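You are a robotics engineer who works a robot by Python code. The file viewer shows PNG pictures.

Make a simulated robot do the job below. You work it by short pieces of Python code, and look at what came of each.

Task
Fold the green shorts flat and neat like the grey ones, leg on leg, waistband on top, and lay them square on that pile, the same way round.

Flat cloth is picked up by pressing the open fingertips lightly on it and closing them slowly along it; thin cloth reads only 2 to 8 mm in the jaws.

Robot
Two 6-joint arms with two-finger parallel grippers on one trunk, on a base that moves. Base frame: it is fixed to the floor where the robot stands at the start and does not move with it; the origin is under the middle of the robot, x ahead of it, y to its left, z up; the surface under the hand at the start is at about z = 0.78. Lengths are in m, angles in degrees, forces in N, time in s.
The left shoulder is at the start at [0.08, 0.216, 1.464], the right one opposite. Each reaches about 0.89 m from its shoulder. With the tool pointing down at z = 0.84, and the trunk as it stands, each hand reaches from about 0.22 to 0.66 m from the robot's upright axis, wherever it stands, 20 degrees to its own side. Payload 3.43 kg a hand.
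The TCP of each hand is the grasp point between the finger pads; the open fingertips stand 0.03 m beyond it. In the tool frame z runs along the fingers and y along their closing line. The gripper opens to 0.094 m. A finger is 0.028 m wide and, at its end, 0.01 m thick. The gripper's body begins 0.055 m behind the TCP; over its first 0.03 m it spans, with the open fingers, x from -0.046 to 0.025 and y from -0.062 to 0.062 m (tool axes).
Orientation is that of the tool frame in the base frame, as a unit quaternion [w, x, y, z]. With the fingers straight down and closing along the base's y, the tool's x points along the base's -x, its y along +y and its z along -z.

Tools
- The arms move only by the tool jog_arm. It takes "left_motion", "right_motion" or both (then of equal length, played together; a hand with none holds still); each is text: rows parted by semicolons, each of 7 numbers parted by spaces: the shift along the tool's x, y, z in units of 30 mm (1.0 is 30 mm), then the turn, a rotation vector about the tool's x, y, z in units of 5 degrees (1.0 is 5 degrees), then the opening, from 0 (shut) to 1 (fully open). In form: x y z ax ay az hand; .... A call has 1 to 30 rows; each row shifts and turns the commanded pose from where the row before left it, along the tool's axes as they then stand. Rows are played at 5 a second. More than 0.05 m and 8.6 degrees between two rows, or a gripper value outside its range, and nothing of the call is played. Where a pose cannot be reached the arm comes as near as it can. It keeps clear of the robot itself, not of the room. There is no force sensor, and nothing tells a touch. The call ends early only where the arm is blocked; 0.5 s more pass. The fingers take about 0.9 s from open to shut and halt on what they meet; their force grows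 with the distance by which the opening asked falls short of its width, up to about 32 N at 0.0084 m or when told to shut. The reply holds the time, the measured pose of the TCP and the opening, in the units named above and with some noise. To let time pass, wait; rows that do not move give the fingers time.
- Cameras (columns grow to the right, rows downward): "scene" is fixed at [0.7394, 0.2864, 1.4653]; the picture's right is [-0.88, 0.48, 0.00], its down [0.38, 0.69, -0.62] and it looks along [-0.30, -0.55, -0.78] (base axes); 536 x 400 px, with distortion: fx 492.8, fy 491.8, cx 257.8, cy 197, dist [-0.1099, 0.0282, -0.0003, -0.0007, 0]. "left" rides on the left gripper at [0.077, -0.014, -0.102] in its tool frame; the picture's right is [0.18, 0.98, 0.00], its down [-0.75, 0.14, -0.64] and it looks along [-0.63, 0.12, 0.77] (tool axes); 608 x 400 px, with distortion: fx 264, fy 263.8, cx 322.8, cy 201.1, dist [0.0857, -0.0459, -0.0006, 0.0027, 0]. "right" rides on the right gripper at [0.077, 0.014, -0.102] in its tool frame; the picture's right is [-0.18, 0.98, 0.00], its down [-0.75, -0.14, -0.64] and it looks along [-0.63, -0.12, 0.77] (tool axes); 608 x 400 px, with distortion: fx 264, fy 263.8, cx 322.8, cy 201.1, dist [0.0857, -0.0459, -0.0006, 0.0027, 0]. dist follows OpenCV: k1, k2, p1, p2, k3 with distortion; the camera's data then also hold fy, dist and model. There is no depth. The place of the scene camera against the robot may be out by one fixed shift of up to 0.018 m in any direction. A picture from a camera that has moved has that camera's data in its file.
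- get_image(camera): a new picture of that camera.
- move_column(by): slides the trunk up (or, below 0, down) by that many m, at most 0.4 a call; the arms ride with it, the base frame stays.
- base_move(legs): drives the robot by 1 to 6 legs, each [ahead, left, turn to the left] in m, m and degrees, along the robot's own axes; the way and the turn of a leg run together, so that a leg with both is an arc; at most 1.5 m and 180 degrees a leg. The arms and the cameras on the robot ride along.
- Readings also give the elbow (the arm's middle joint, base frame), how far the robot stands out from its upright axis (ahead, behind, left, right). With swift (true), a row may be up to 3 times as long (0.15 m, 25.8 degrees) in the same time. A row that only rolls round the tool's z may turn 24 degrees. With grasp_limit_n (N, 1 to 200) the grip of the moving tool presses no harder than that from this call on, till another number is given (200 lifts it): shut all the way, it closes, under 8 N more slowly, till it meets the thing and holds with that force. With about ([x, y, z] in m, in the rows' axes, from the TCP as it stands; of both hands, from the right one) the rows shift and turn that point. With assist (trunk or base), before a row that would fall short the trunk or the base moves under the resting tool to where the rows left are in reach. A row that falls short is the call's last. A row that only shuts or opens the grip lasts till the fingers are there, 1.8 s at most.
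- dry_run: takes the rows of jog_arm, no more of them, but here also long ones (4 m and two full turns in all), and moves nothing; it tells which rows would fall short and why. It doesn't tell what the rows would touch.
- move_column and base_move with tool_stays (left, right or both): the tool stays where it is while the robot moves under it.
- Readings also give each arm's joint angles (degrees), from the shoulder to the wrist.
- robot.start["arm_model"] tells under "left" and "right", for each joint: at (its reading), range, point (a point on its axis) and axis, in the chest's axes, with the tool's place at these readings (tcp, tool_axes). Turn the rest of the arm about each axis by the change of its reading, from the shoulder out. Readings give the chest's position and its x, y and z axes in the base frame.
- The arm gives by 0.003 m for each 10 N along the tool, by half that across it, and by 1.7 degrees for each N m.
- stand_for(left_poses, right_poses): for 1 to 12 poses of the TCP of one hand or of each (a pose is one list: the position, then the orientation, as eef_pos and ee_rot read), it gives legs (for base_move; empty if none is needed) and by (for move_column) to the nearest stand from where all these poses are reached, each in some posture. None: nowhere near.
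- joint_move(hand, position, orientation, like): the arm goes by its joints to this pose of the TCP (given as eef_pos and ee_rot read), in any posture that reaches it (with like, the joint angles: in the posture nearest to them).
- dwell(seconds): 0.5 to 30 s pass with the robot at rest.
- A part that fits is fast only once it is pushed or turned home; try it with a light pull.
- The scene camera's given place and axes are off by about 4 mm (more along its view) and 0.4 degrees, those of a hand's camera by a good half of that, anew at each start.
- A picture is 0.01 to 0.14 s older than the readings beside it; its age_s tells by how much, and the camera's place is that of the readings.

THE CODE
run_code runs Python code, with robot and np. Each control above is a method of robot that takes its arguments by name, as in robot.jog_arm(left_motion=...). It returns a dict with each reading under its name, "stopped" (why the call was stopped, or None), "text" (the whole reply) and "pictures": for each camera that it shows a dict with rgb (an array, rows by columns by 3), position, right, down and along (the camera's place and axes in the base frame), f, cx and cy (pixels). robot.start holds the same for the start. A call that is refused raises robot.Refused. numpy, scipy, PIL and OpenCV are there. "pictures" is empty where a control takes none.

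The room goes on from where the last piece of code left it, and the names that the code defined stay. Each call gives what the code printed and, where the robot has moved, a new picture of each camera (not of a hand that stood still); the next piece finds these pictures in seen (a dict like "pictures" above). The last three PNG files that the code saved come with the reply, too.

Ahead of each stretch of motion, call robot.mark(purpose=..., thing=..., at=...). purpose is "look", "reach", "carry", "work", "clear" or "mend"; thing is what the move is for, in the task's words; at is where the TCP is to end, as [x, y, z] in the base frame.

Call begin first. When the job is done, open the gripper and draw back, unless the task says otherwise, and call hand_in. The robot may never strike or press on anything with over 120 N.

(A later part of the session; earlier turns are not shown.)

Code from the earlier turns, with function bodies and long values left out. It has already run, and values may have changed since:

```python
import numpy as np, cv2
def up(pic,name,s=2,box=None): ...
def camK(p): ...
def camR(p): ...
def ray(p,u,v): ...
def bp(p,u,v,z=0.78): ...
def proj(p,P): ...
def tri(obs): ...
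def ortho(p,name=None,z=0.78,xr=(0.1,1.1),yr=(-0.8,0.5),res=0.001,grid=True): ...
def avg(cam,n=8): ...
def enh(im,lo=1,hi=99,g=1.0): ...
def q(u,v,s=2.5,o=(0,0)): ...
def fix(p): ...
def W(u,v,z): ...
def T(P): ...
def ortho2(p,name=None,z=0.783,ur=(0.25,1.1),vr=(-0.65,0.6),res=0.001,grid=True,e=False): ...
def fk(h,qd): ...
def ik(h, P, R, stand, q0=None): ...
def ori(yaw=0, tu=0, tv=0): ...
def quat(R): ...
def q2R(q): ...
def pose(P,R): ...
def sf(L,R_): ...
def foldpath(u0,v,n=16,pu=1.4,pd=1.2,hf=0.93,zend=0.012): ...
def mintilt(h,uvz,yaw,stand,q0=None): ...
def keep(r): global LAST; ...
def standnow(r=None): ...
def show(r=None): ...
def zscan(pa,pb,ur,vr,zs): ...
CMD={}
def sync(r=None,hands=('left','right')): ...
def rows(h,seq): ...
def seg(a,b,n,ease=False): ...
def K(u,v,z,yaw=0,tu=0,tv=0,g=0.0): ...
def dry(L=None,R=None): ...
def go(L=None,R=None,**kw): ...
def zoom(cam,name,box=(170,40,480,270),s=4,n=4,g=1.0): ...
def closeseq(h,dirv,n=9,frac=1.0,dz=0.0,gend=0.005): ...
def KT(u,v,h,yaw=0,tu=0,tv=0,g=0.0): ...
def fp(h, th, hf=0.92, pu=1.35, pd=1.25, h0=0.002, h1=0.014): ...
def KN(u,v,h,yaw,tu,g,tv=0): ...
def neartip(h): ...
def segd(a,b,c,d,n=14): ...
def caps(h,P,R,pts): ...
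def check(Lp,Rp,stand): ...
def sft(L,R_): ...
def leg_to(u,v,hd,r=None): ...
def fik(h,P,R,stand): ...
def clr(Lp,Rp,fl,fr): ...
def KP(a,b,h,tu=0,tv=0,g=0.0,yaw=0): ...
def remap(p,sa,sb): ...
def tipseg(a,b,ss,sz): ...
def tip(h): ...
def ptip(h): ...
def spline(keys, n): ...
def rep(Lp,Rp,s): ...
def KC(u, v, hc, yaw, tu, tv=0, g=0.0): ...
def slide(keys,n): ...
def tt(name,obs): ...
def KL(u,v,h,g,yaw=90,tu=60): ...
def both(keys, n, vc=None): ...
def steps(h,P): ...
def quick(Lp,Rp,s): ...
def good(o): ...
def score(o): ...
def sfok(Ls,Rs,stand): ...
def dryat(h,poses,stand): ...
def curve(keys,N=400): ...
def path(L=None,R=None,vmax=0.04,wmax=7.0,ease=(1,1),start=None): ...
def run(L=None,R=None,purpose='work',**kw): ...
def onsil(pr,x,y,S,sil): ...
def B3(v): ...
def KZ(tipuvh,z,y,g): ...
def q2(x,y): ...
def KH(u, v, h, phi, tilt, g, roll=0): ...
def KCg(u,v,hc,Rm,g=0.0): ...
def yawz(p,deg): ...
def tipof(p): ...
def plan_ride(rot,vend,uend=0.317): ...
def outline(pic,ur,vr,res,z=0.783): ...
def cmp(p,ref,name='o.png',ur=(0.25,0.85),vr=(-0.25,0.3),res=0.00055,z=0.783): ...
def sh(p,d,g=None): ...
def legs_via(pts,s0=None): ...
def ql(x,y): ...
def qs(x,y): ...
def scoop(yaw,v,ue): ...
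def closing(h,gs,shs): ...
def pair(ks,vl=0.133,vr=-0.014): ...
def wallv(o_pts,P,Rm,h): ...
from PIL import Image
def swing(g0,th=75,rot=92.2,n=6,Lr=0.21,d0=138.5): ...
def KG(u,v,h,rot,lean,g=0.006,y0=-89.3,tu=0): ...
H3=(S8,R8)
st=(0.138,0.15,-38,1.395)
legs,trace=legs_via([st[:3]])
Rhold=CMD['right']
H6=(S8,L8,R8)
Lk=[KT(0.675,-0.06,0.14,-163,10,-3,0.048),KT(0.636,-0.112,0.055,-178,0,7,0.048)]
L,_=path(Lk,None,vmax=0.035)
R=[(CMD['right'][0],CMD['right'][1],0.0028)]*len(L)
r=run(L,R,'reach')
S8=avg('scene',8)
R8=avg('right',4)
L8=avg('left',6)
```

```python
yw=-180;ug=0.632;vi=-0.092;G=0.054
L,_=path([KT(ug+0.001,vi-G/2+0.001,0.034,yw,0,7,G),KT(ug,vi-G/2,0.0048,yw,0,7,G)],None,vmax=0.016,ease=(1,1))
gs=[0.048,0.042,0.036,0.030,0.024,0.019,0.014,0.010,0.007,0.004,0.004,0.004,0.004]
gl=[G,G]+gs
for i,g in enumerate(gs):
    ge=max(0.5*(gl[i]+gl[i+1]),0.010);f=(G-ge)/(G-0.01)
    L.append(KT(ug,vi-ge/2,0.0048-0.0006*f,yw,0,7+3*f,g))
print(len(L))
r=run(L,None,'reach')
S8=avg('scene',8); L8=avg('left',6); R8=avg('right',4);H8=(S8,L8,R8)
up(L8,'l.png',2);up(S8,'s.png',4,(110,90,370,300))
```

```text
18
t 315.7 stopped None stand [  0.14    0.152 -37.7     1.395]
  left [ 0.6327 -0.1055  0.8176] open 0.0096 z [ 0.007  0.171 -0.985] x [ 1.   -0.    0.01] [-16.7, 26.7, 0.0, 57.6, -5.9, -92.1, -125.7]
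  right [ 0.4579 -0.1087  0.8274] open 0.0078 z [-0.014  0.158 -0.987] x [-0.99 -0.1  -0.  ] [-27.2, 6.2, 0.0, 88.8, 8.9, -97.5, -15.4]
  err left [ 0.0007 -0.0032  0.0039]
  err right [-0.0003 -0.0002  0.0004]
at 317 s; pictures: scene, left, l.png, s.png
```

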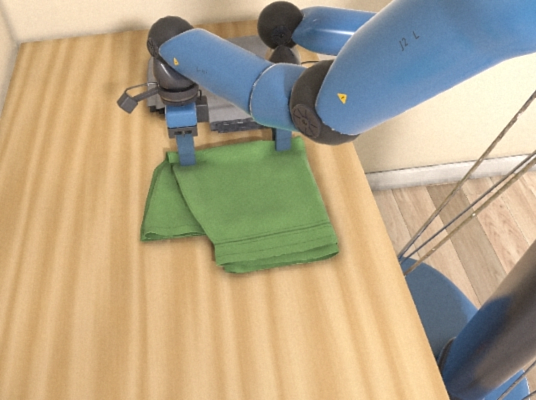

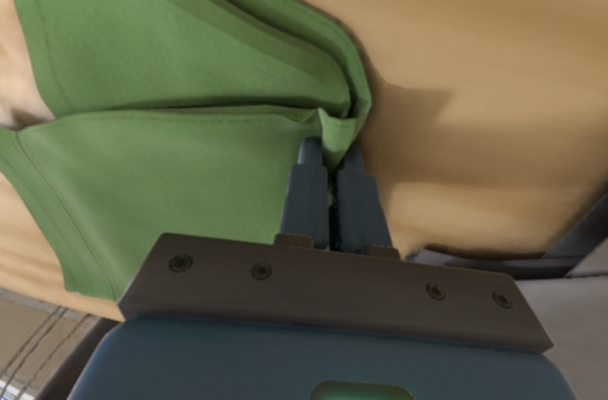

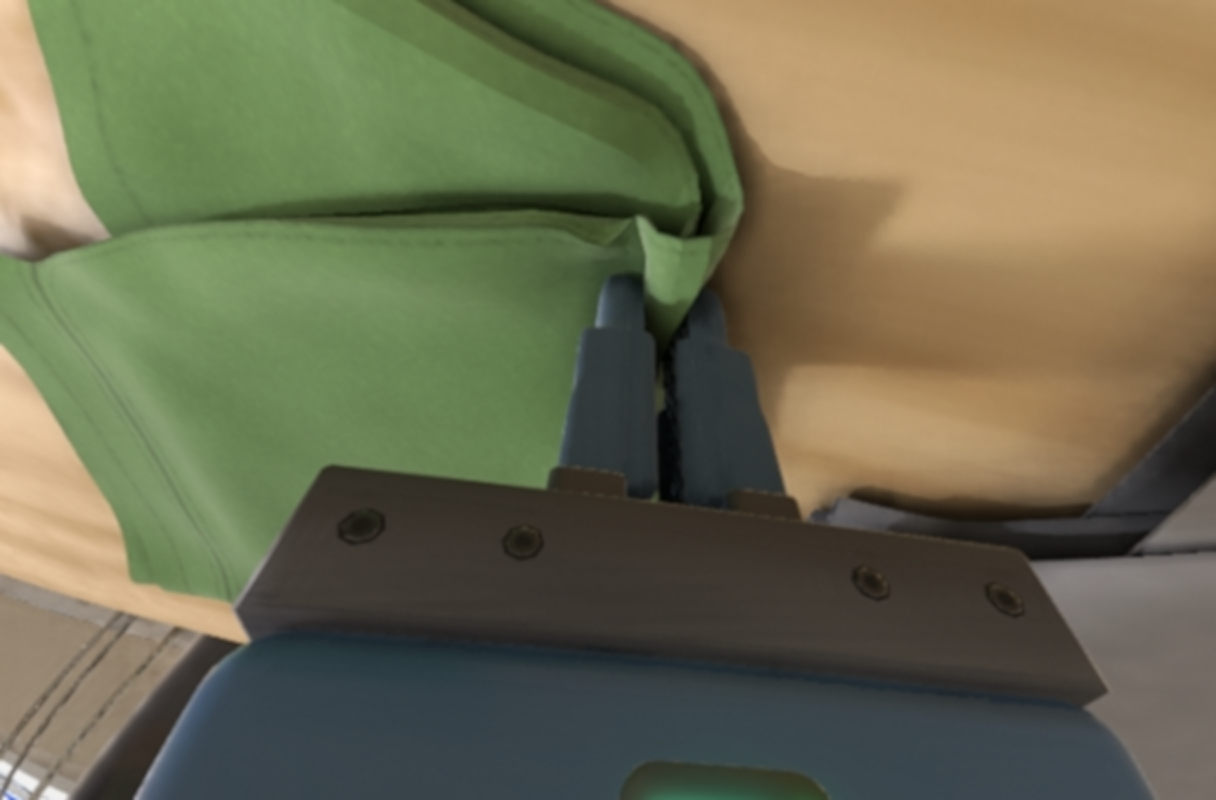

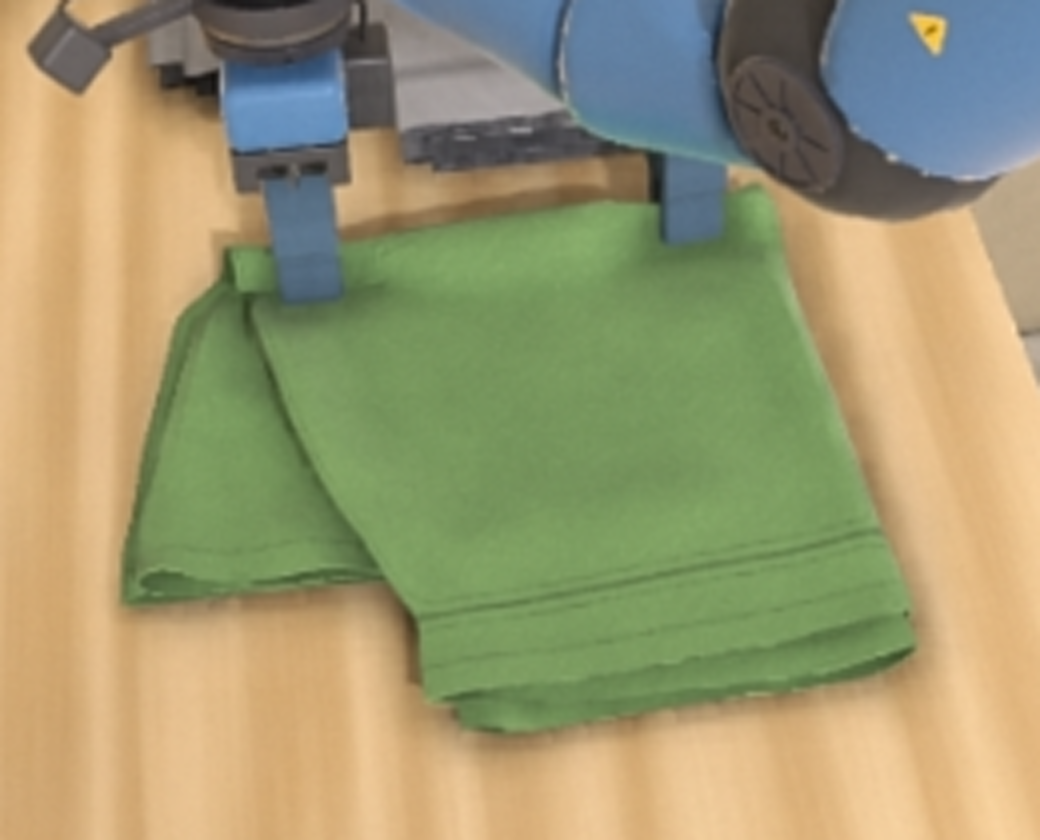

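```python
Lk=[KT(0.6325,-0.099,0.03,-179,0,10,0.004),KT(0.633,-0.104,0.055,-178,0,10,0.004),KT(0.633,-0.125,0.066,-178,0,10,0.004)]
Rk=[KG(0.4575,-0.104,0.033,94.5,9.5,0.0028),KG(0.457,-0.109,0.055,93.5,10,0.0028),KG(0.4565,-0.130,0.066,93,10,0.0028)]
L,R=path(Lk,Rk,vmax=0.013);print(len(L))
r=run(L,R,'carry')
S8=avg('scene',8); L8=avg('left',6); R8=avg('right',4);H9=(S8,L8,R8)
up(S8,'s.png',4,(110,90,370,300))
```

```text
8
t 319.0 stopped None stand [  0.14    0.152 -37.7     1.395]
  left [ 0.6336 -0.1312  0.8755] open 0.0084 z [-0.004  0.176 -0.984] x [1.   0.03 0.  ] [-18.1, 29.7, 0.0, 63.2, -5.5, -101.3, -122.9]
  right [ 0.4574 -0.1359  0.8747] open 0.0075 z [-0.007  0.171 -0.985] x [-1.   -0.06 -0.  ] [-22.9, 7.1, 0.0, 96.2, 9.8, -106.0, -15.8]
  err left [ 0.0006 -0.001  -0.    ]
  err right [ 0.0006 -0.0007 -0.0008]
at 319 s; pictures: scene, right, left, s.png
```

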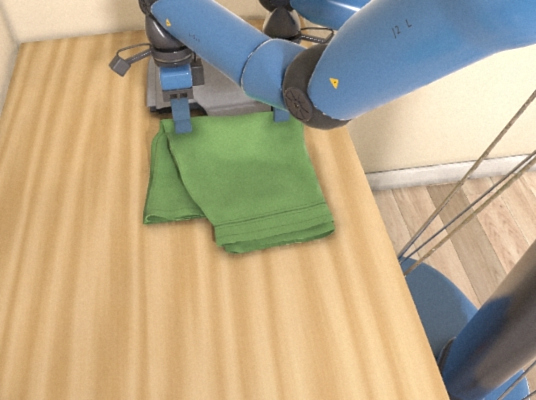

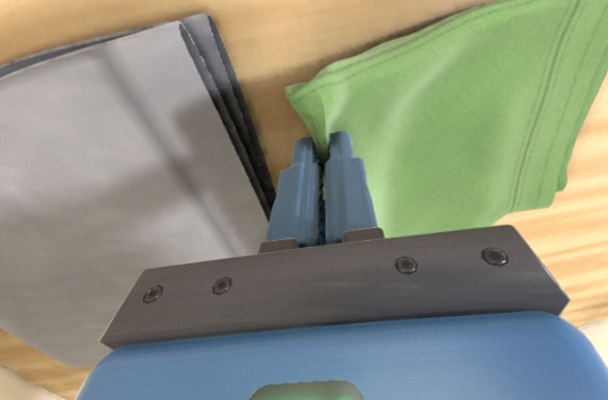

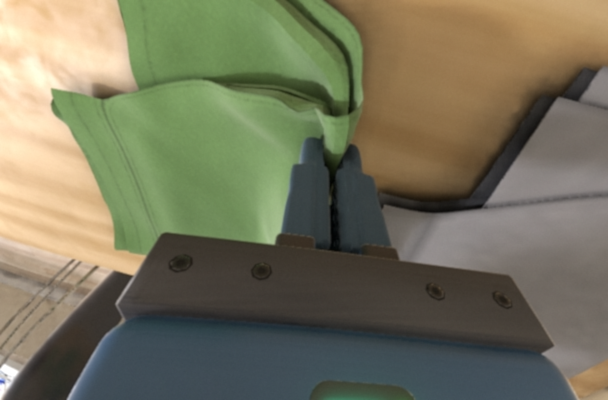

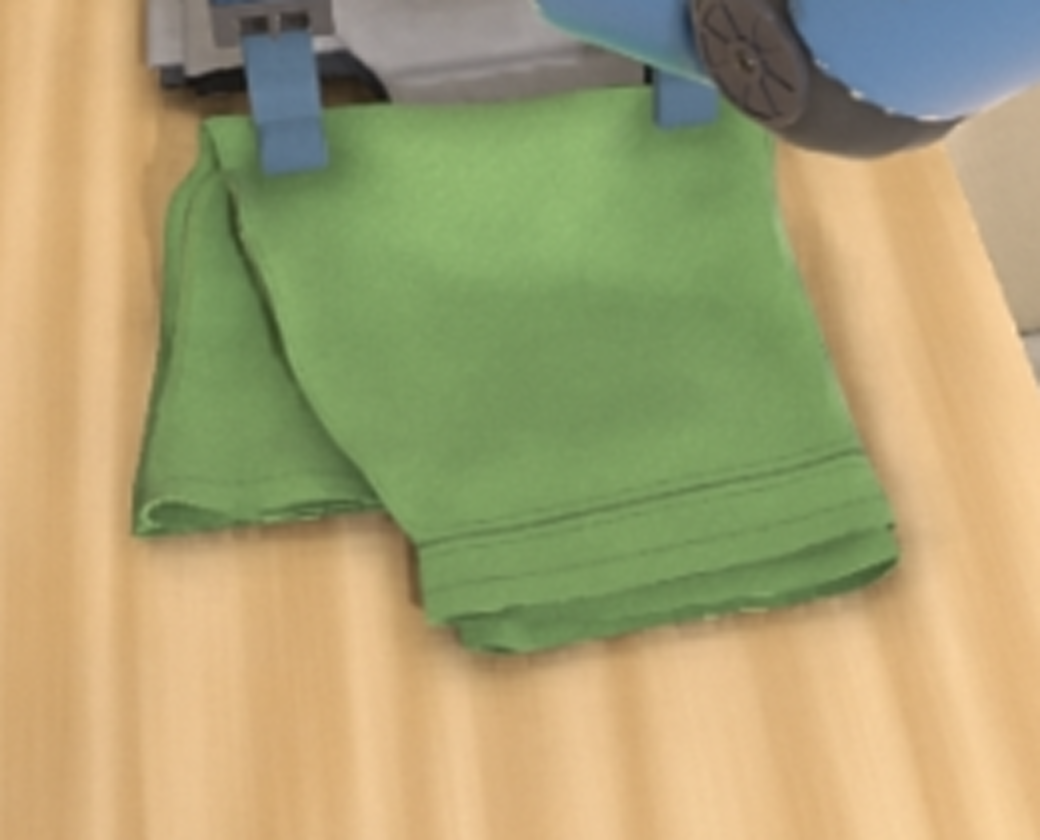

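```python
s0=standnow()
robot.mark(purpose='carry',thing='green shorts',at=[float(x) for x in CMD['right'][0]+W(-0.002,-0.14,0)])
r=keep(robot.base_move(legs=[leg_to(s0[0]-0.002,s0[1]-0.14,s0[2])]));sync(r);show(r)
print(tipof(CMD['left']),tipof(CMD['right']))
S8=avg('scene',8); L8=avg('left',6); R8=avg('right',4);H10=(S8,L8,R8)
up(S8,'s.png',4,(110,20,370,230))
im=np.vstack([L8['rgb'],R8['rgb']]).astype(np.uint8)
Image.fromarray(im).resize((608*2,800*2)).save('h.png')
```

```text
t 321.1 stopped None stand [ 1.350e-01  1.100e-02 -3.780e+01  1.395e+00]
  left [ 0.6316 -0.2729  0.8751] open 0.0081 z [-0.004  0.176 -0.984] x [1.   0.03 0.  ] [-18.1, 29.7, 0.0, 63.2, -5.5, -101.3, -122.9]
  right [ 0.4548 -0.2769  0.8746] open 0.0075 z [-0.005  0.174 -0.985] x [-1.   -0.06 -0.  ] [-22.9, 7.1, 0.0, 96.3, 9.8, -106.0, -15.8]
[ 0.6315327  -0.26765285  0.06556731] [ 0.45468412 -0.27172018  0.06505701]
at 321 s; pictures: scene, right, left, s.png, h.png
```

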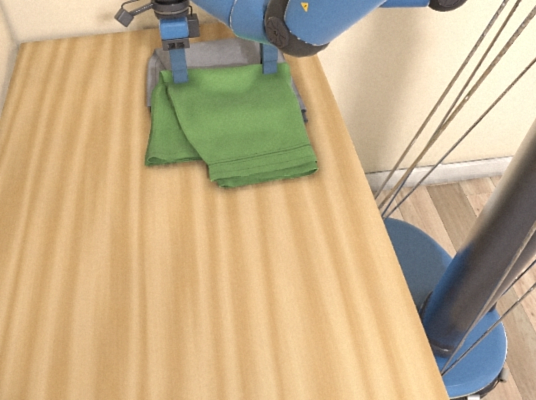

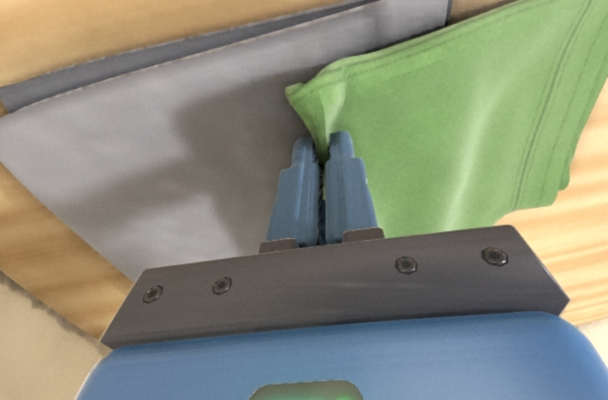

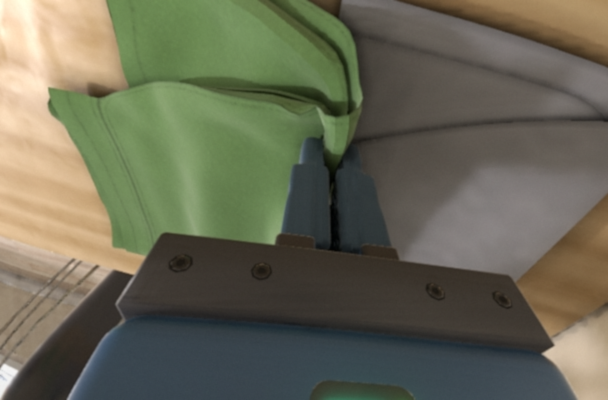

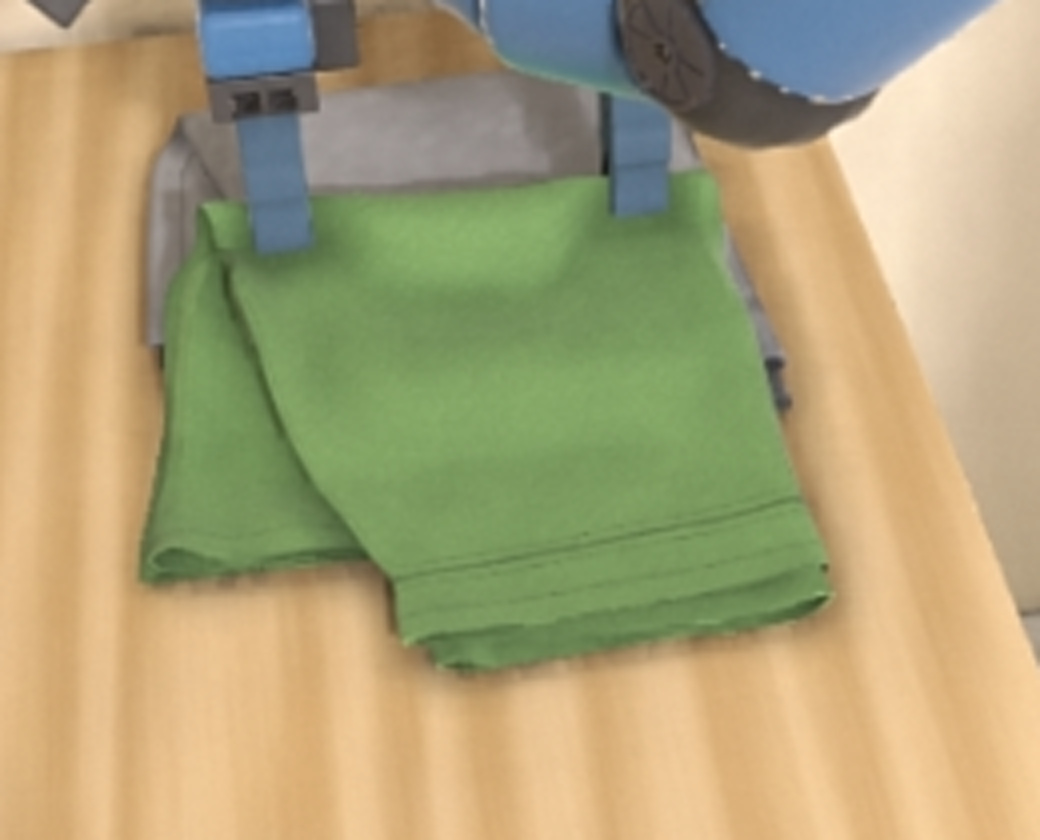

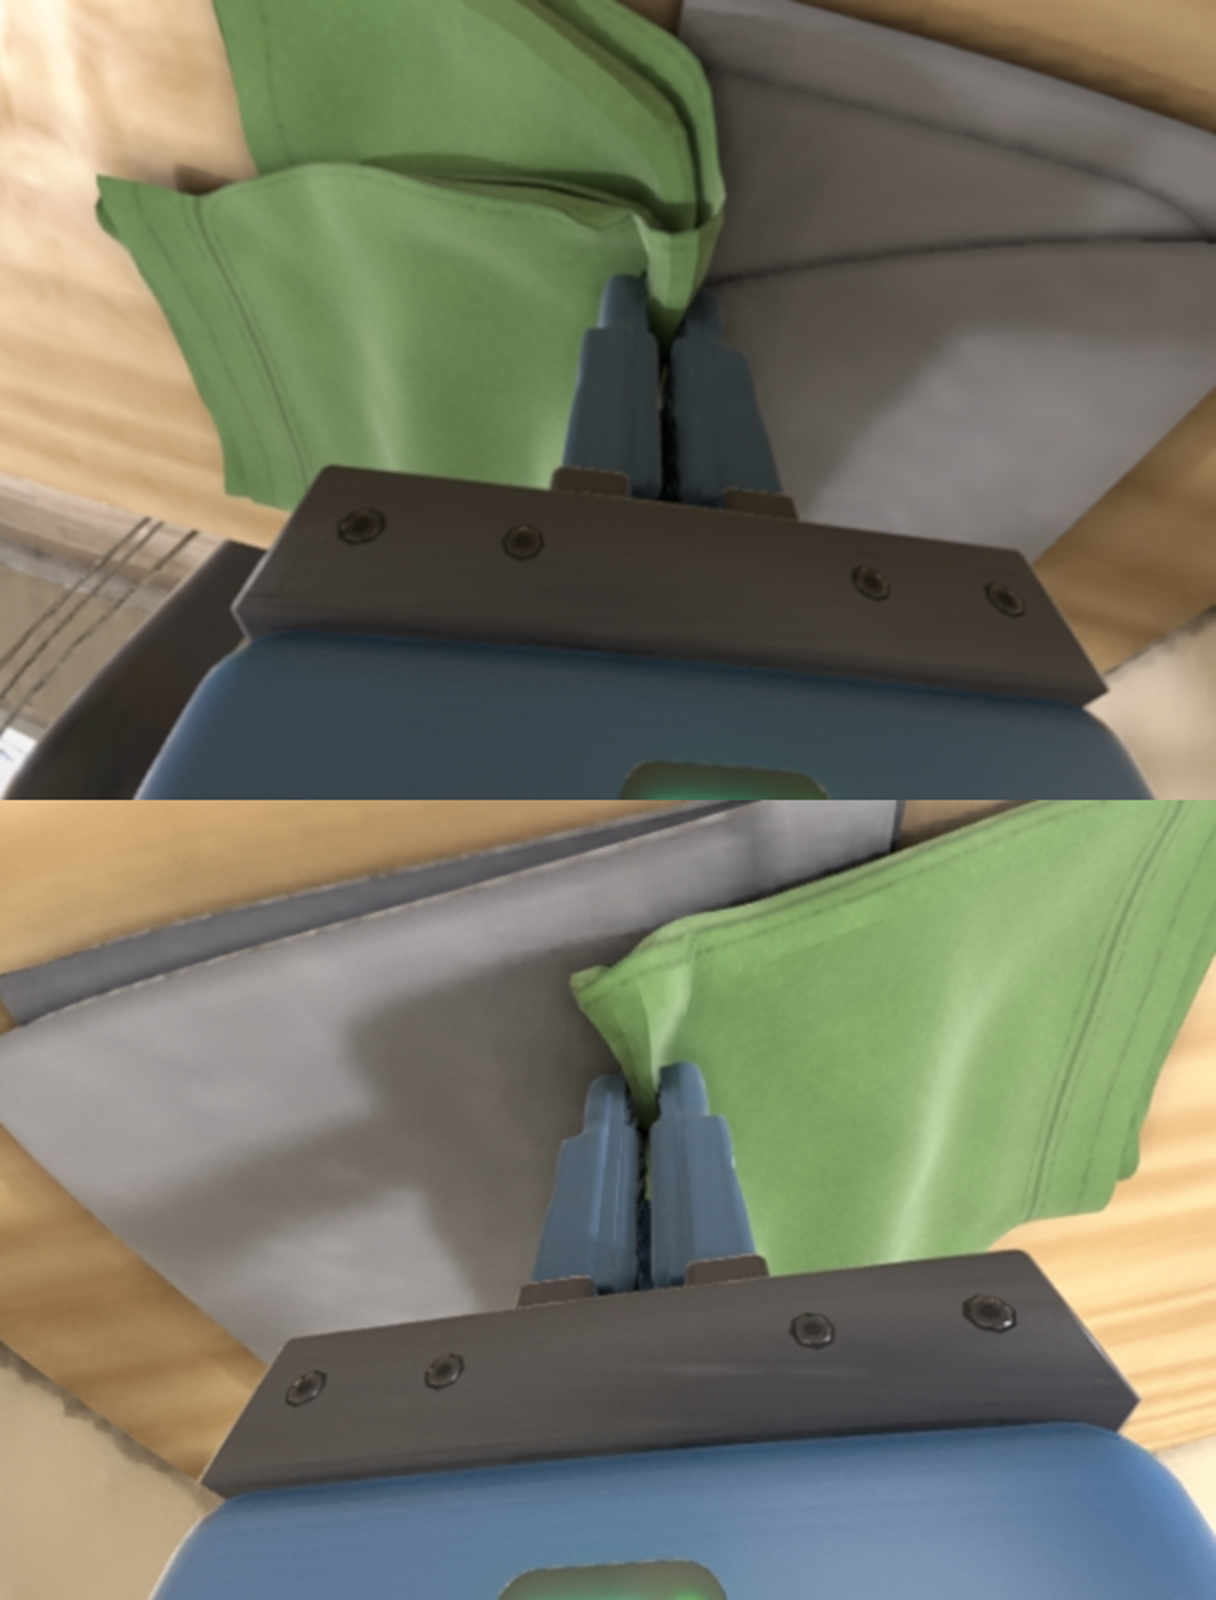

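```python
a=ortho2(S8,'a.png',z=0.80,ur=(0.34,0.76),vr=(-0.53,0.08),res=0.0006)
b=ortho2(H3[0],'b.png',z=0.80,ur=(0.34,0.76),vr=(-0.53,0.08),res=0.0006)
A=Image.open('a.png');B=Image.open('b.png');C=Image.new('RGB',(A.width,A.height*2));C.paste(A,(0,0));C.paste(B,(0,A.height));C.save('a.png')
ortho2(R8,'r.png',z=0.805,ur=(0.34,0.6),vr=(-0.52,-0.05),res=0.0004)
ortho2(L8,'l.png',z=0.80,ur=(0.5,0.76),vr=(-0.52,-0.05),res=0.0004)
```

```text
at 321 s; pictures: a.png, r.png, l.png
```

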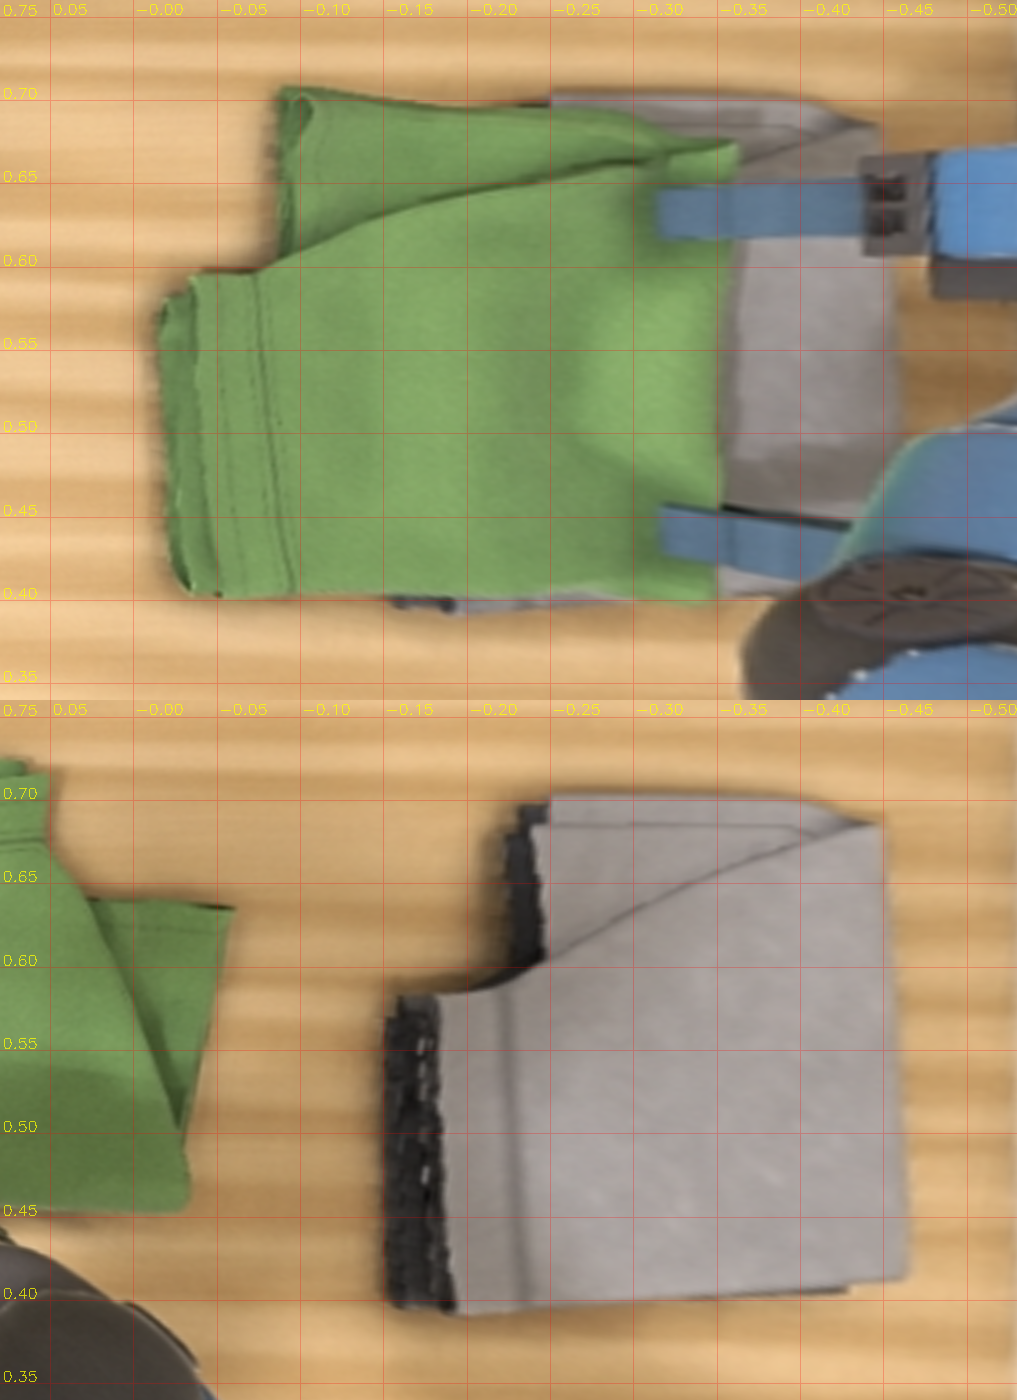

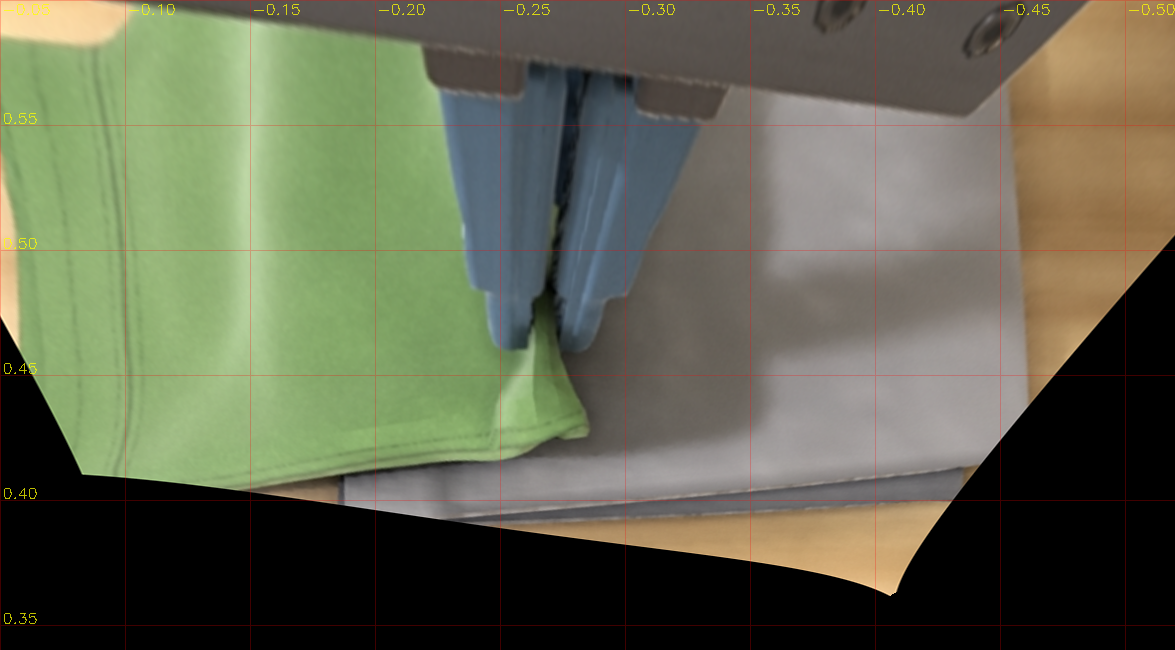

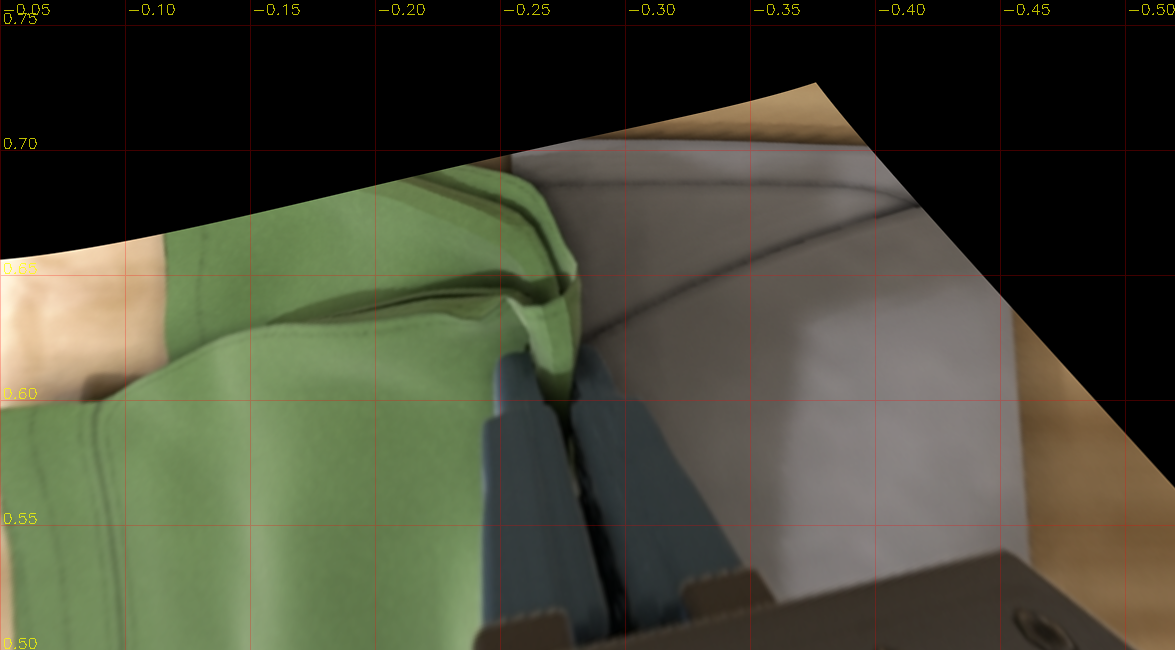

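```python
s0=standnow()
robot.mark(purpose='carry',thing='green shorts',at=[float(x) for x in CMD['right'][0]+W(-0.004,-0.118,0)])
r=keep(robot.base_move(legs=[leg_to(s0[0]-0.004,s0[1]-0.118,s0[2]+0.0)]));sync(r);show(r)
print(tipof(CMD['left']),tipof(CMD['right']))
S8=avg('scene',8); L8=avg('left',6); R8=avg('right',4);H11=(S8,L8,R8)
a=ortho2(S8,'a.png',z=0.805,ur=(0.34,0.76),vr=(-0.53,-0.05),res=0.0005)
b=ortho2(H3[0],'b.png',z=0.80,ur=(0.34,0.76),vr=(-0.53,-0.05),res=0.0005)
A=Image.open('a.png');B=Image.open('b.png');C=Image.new('RGB',(A.width,A.height*2));C.paste(A,(0,0));C.paste(B,(0,A.height));C.save('a.png')
ortho2(R8,'r.png',z=0.81,ur=(0.34,0.6),vr=(-0.52,-0.12),res=0.0004)
ortho2(L8,'l.png',z=0.805,ur=(0.5,0.76),vr=(-0.52,-0.12),res=0.0004)
```

```text
t 322.6 stopped None stand [  0.137  -0.108 -37.9     1.395]
  left [ 0.6284 -0.387   0.8762] open 0.0081 z [-0.004  0.17  -0.985] x [1.   0.03 0.  ] [-18.1, 29.7, 0.0, 63.2, -5.5, -101.3, -122.9]
  right [ 0.4515 -0.3913  0.8759] open 0.0072 z [-0.006  0.168 -0.986] x [-1.   -0.06 -0.  ] [-23.0, 7.1, 0.0, 96.3, 9.7, -106.0, -15.8]
[ 0.62823524 -0.38193784  0.06663505] [ 0.45126958 -0.38626192  0.06632509]
at 323 s; pictures: scene, right, left, a.png, r.png, l.png
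```

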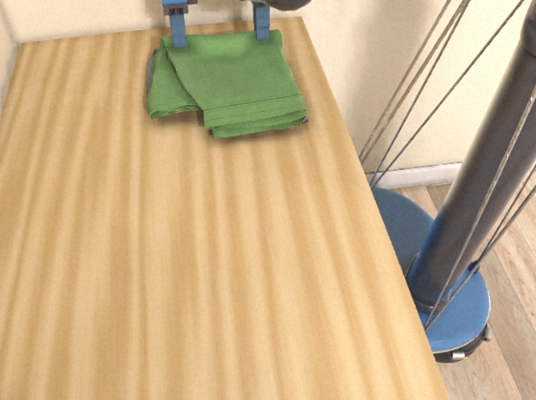

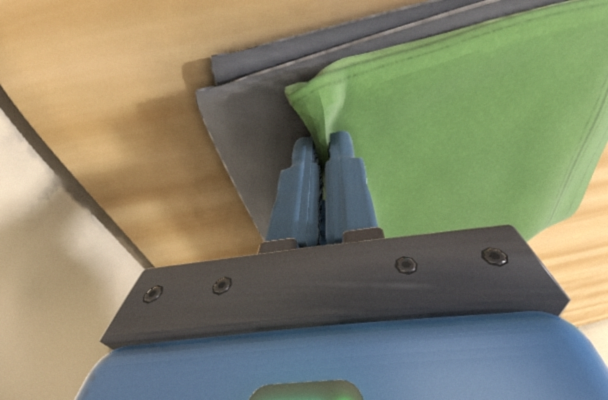

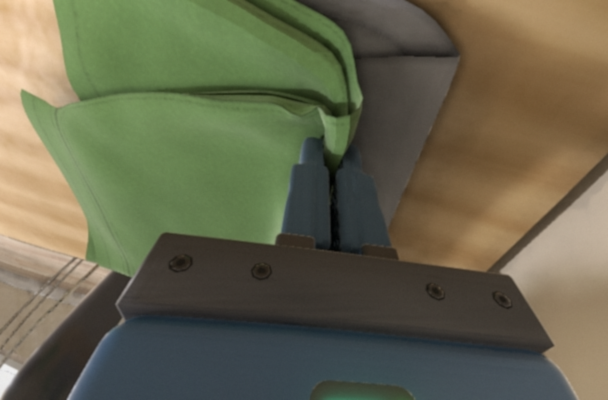

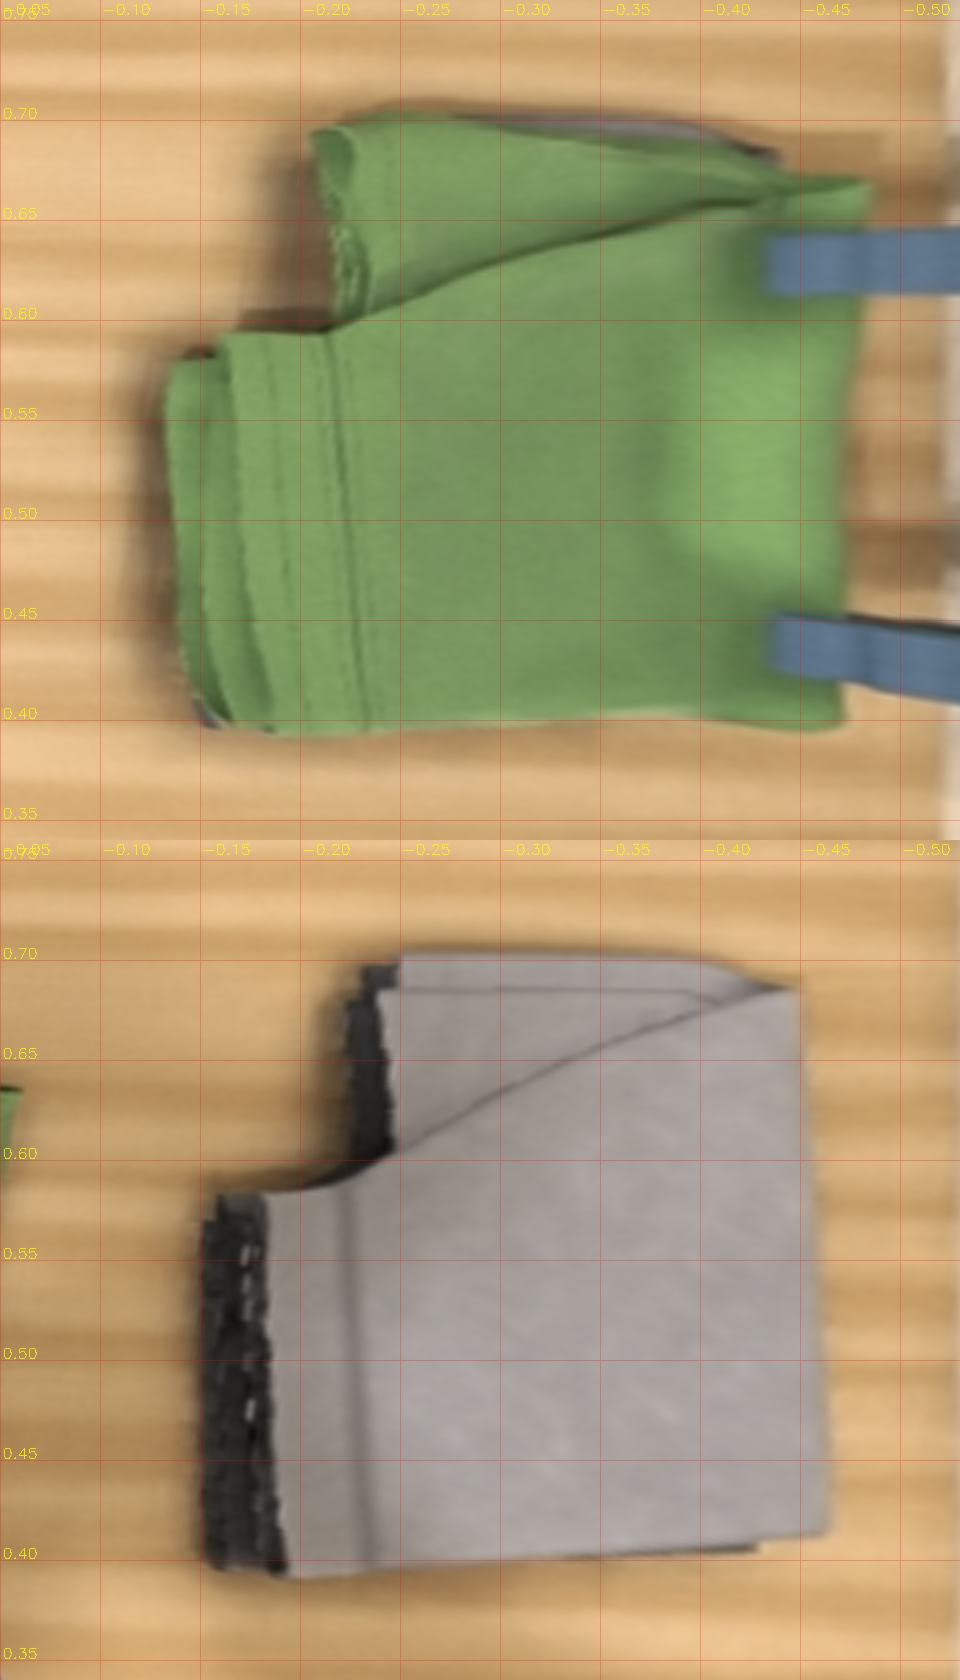

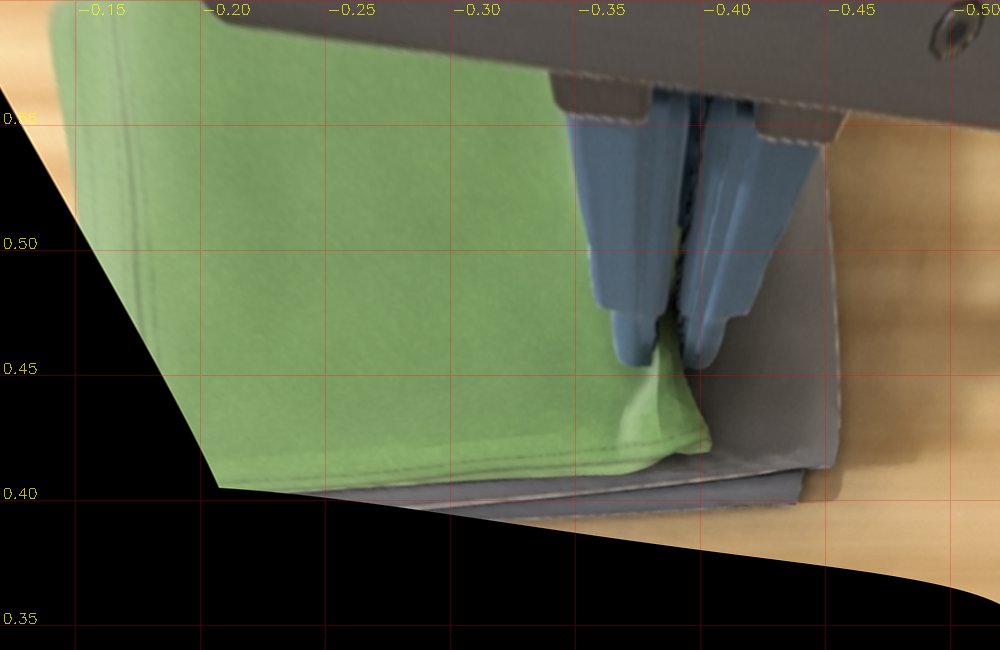

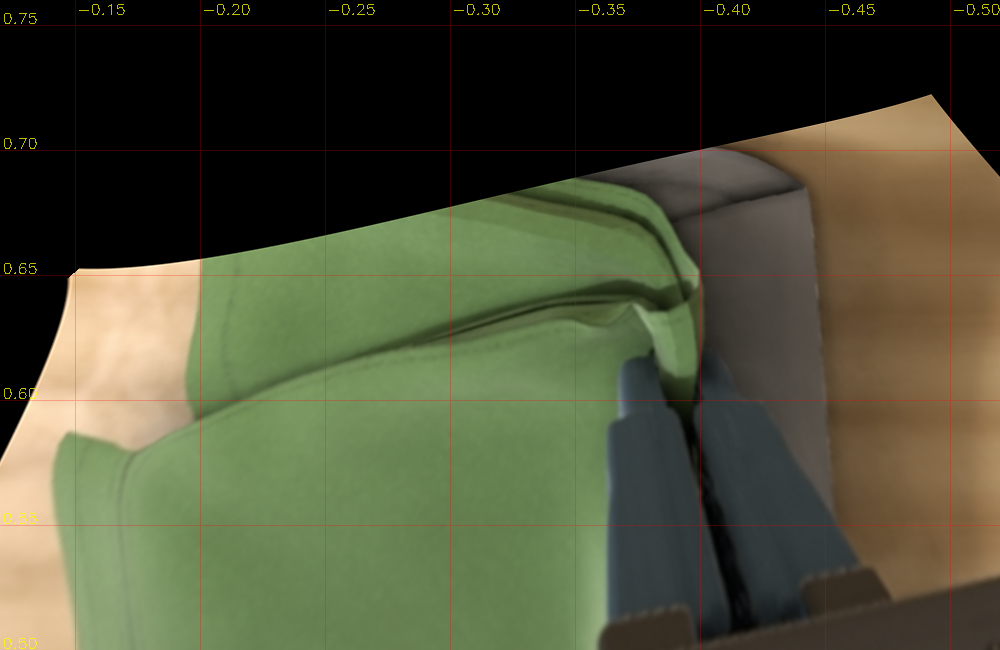

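```python
Lk=[KT(0.6285,-0.398,0.056,-177.5,0,9,0.004),KT(0.629,-0.409,0.048,-177,0,8,0.004),KT(0.6292,-0.4155,0.046,-177,0,7,0.004)]
Rk=[KG(0.4517,-0.405,0.056,93,9,0.0028),KG(0.4522,-0.418,0.048,93,8,0.0028),KG(0.4525,-0.4255,0.046,93,7,0.0028)]
L,R=path(Lk,Rk,vmax=0.009);print(len(L))
r=run(L,R,'carry')
S8=avg('scene',8); L8=avg('left',6); R8=avg('right',4);H12=(S8,L8,R8)
a=ortho2(S8,'a.png',z=0.812,ur=(0.34,0.76),vr=(-0.53,-0.05),res=0.0005)
A=Image.open('a.png');B=Image.open('b.png');C=Image.new('RGB',(A.width,A.height*2));C.paste(A,(0,0));C.paste(B,(0,A.height));C.save('a.png')
ortho2(R8,'r.png',z=0.812,ur=(0.34,0.6),vr=(-0.52,-0.12),res=0.0004)
ortho2(L8,'l.png',z=0.808,ur=(0.5,0.76),vr=(-0.52,-0.12),res=0.0004)
```

```text
7
t 324.7 stopped None stand [  0.136  -0.109 -37.9     1.395]
  left [ 0.6285 -0.4211  0.8559] open 0.0081 z [-0.004  0.13  -0.992] x [1.   0.05 0.  ] [-19.4, 34.5, 0.0, 51.6, -3.9, -92.5, -119.9]
  right [ 0.4521 -0.4305  0.8569] open 0.0084 z [-0.006  0.127 -0.992] x [-1.   -0.07 -0.  ] [-19.2, 8.3, 0.0, 91.6, 7.0, -102.6, -21.2]
  err left [-0.0007 -0.002   0.0001]
  err right [-0.0006 -0.0014  0.0011]
at 325 s; pictures: scene, right, left, a.png, r.png, l.png
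```

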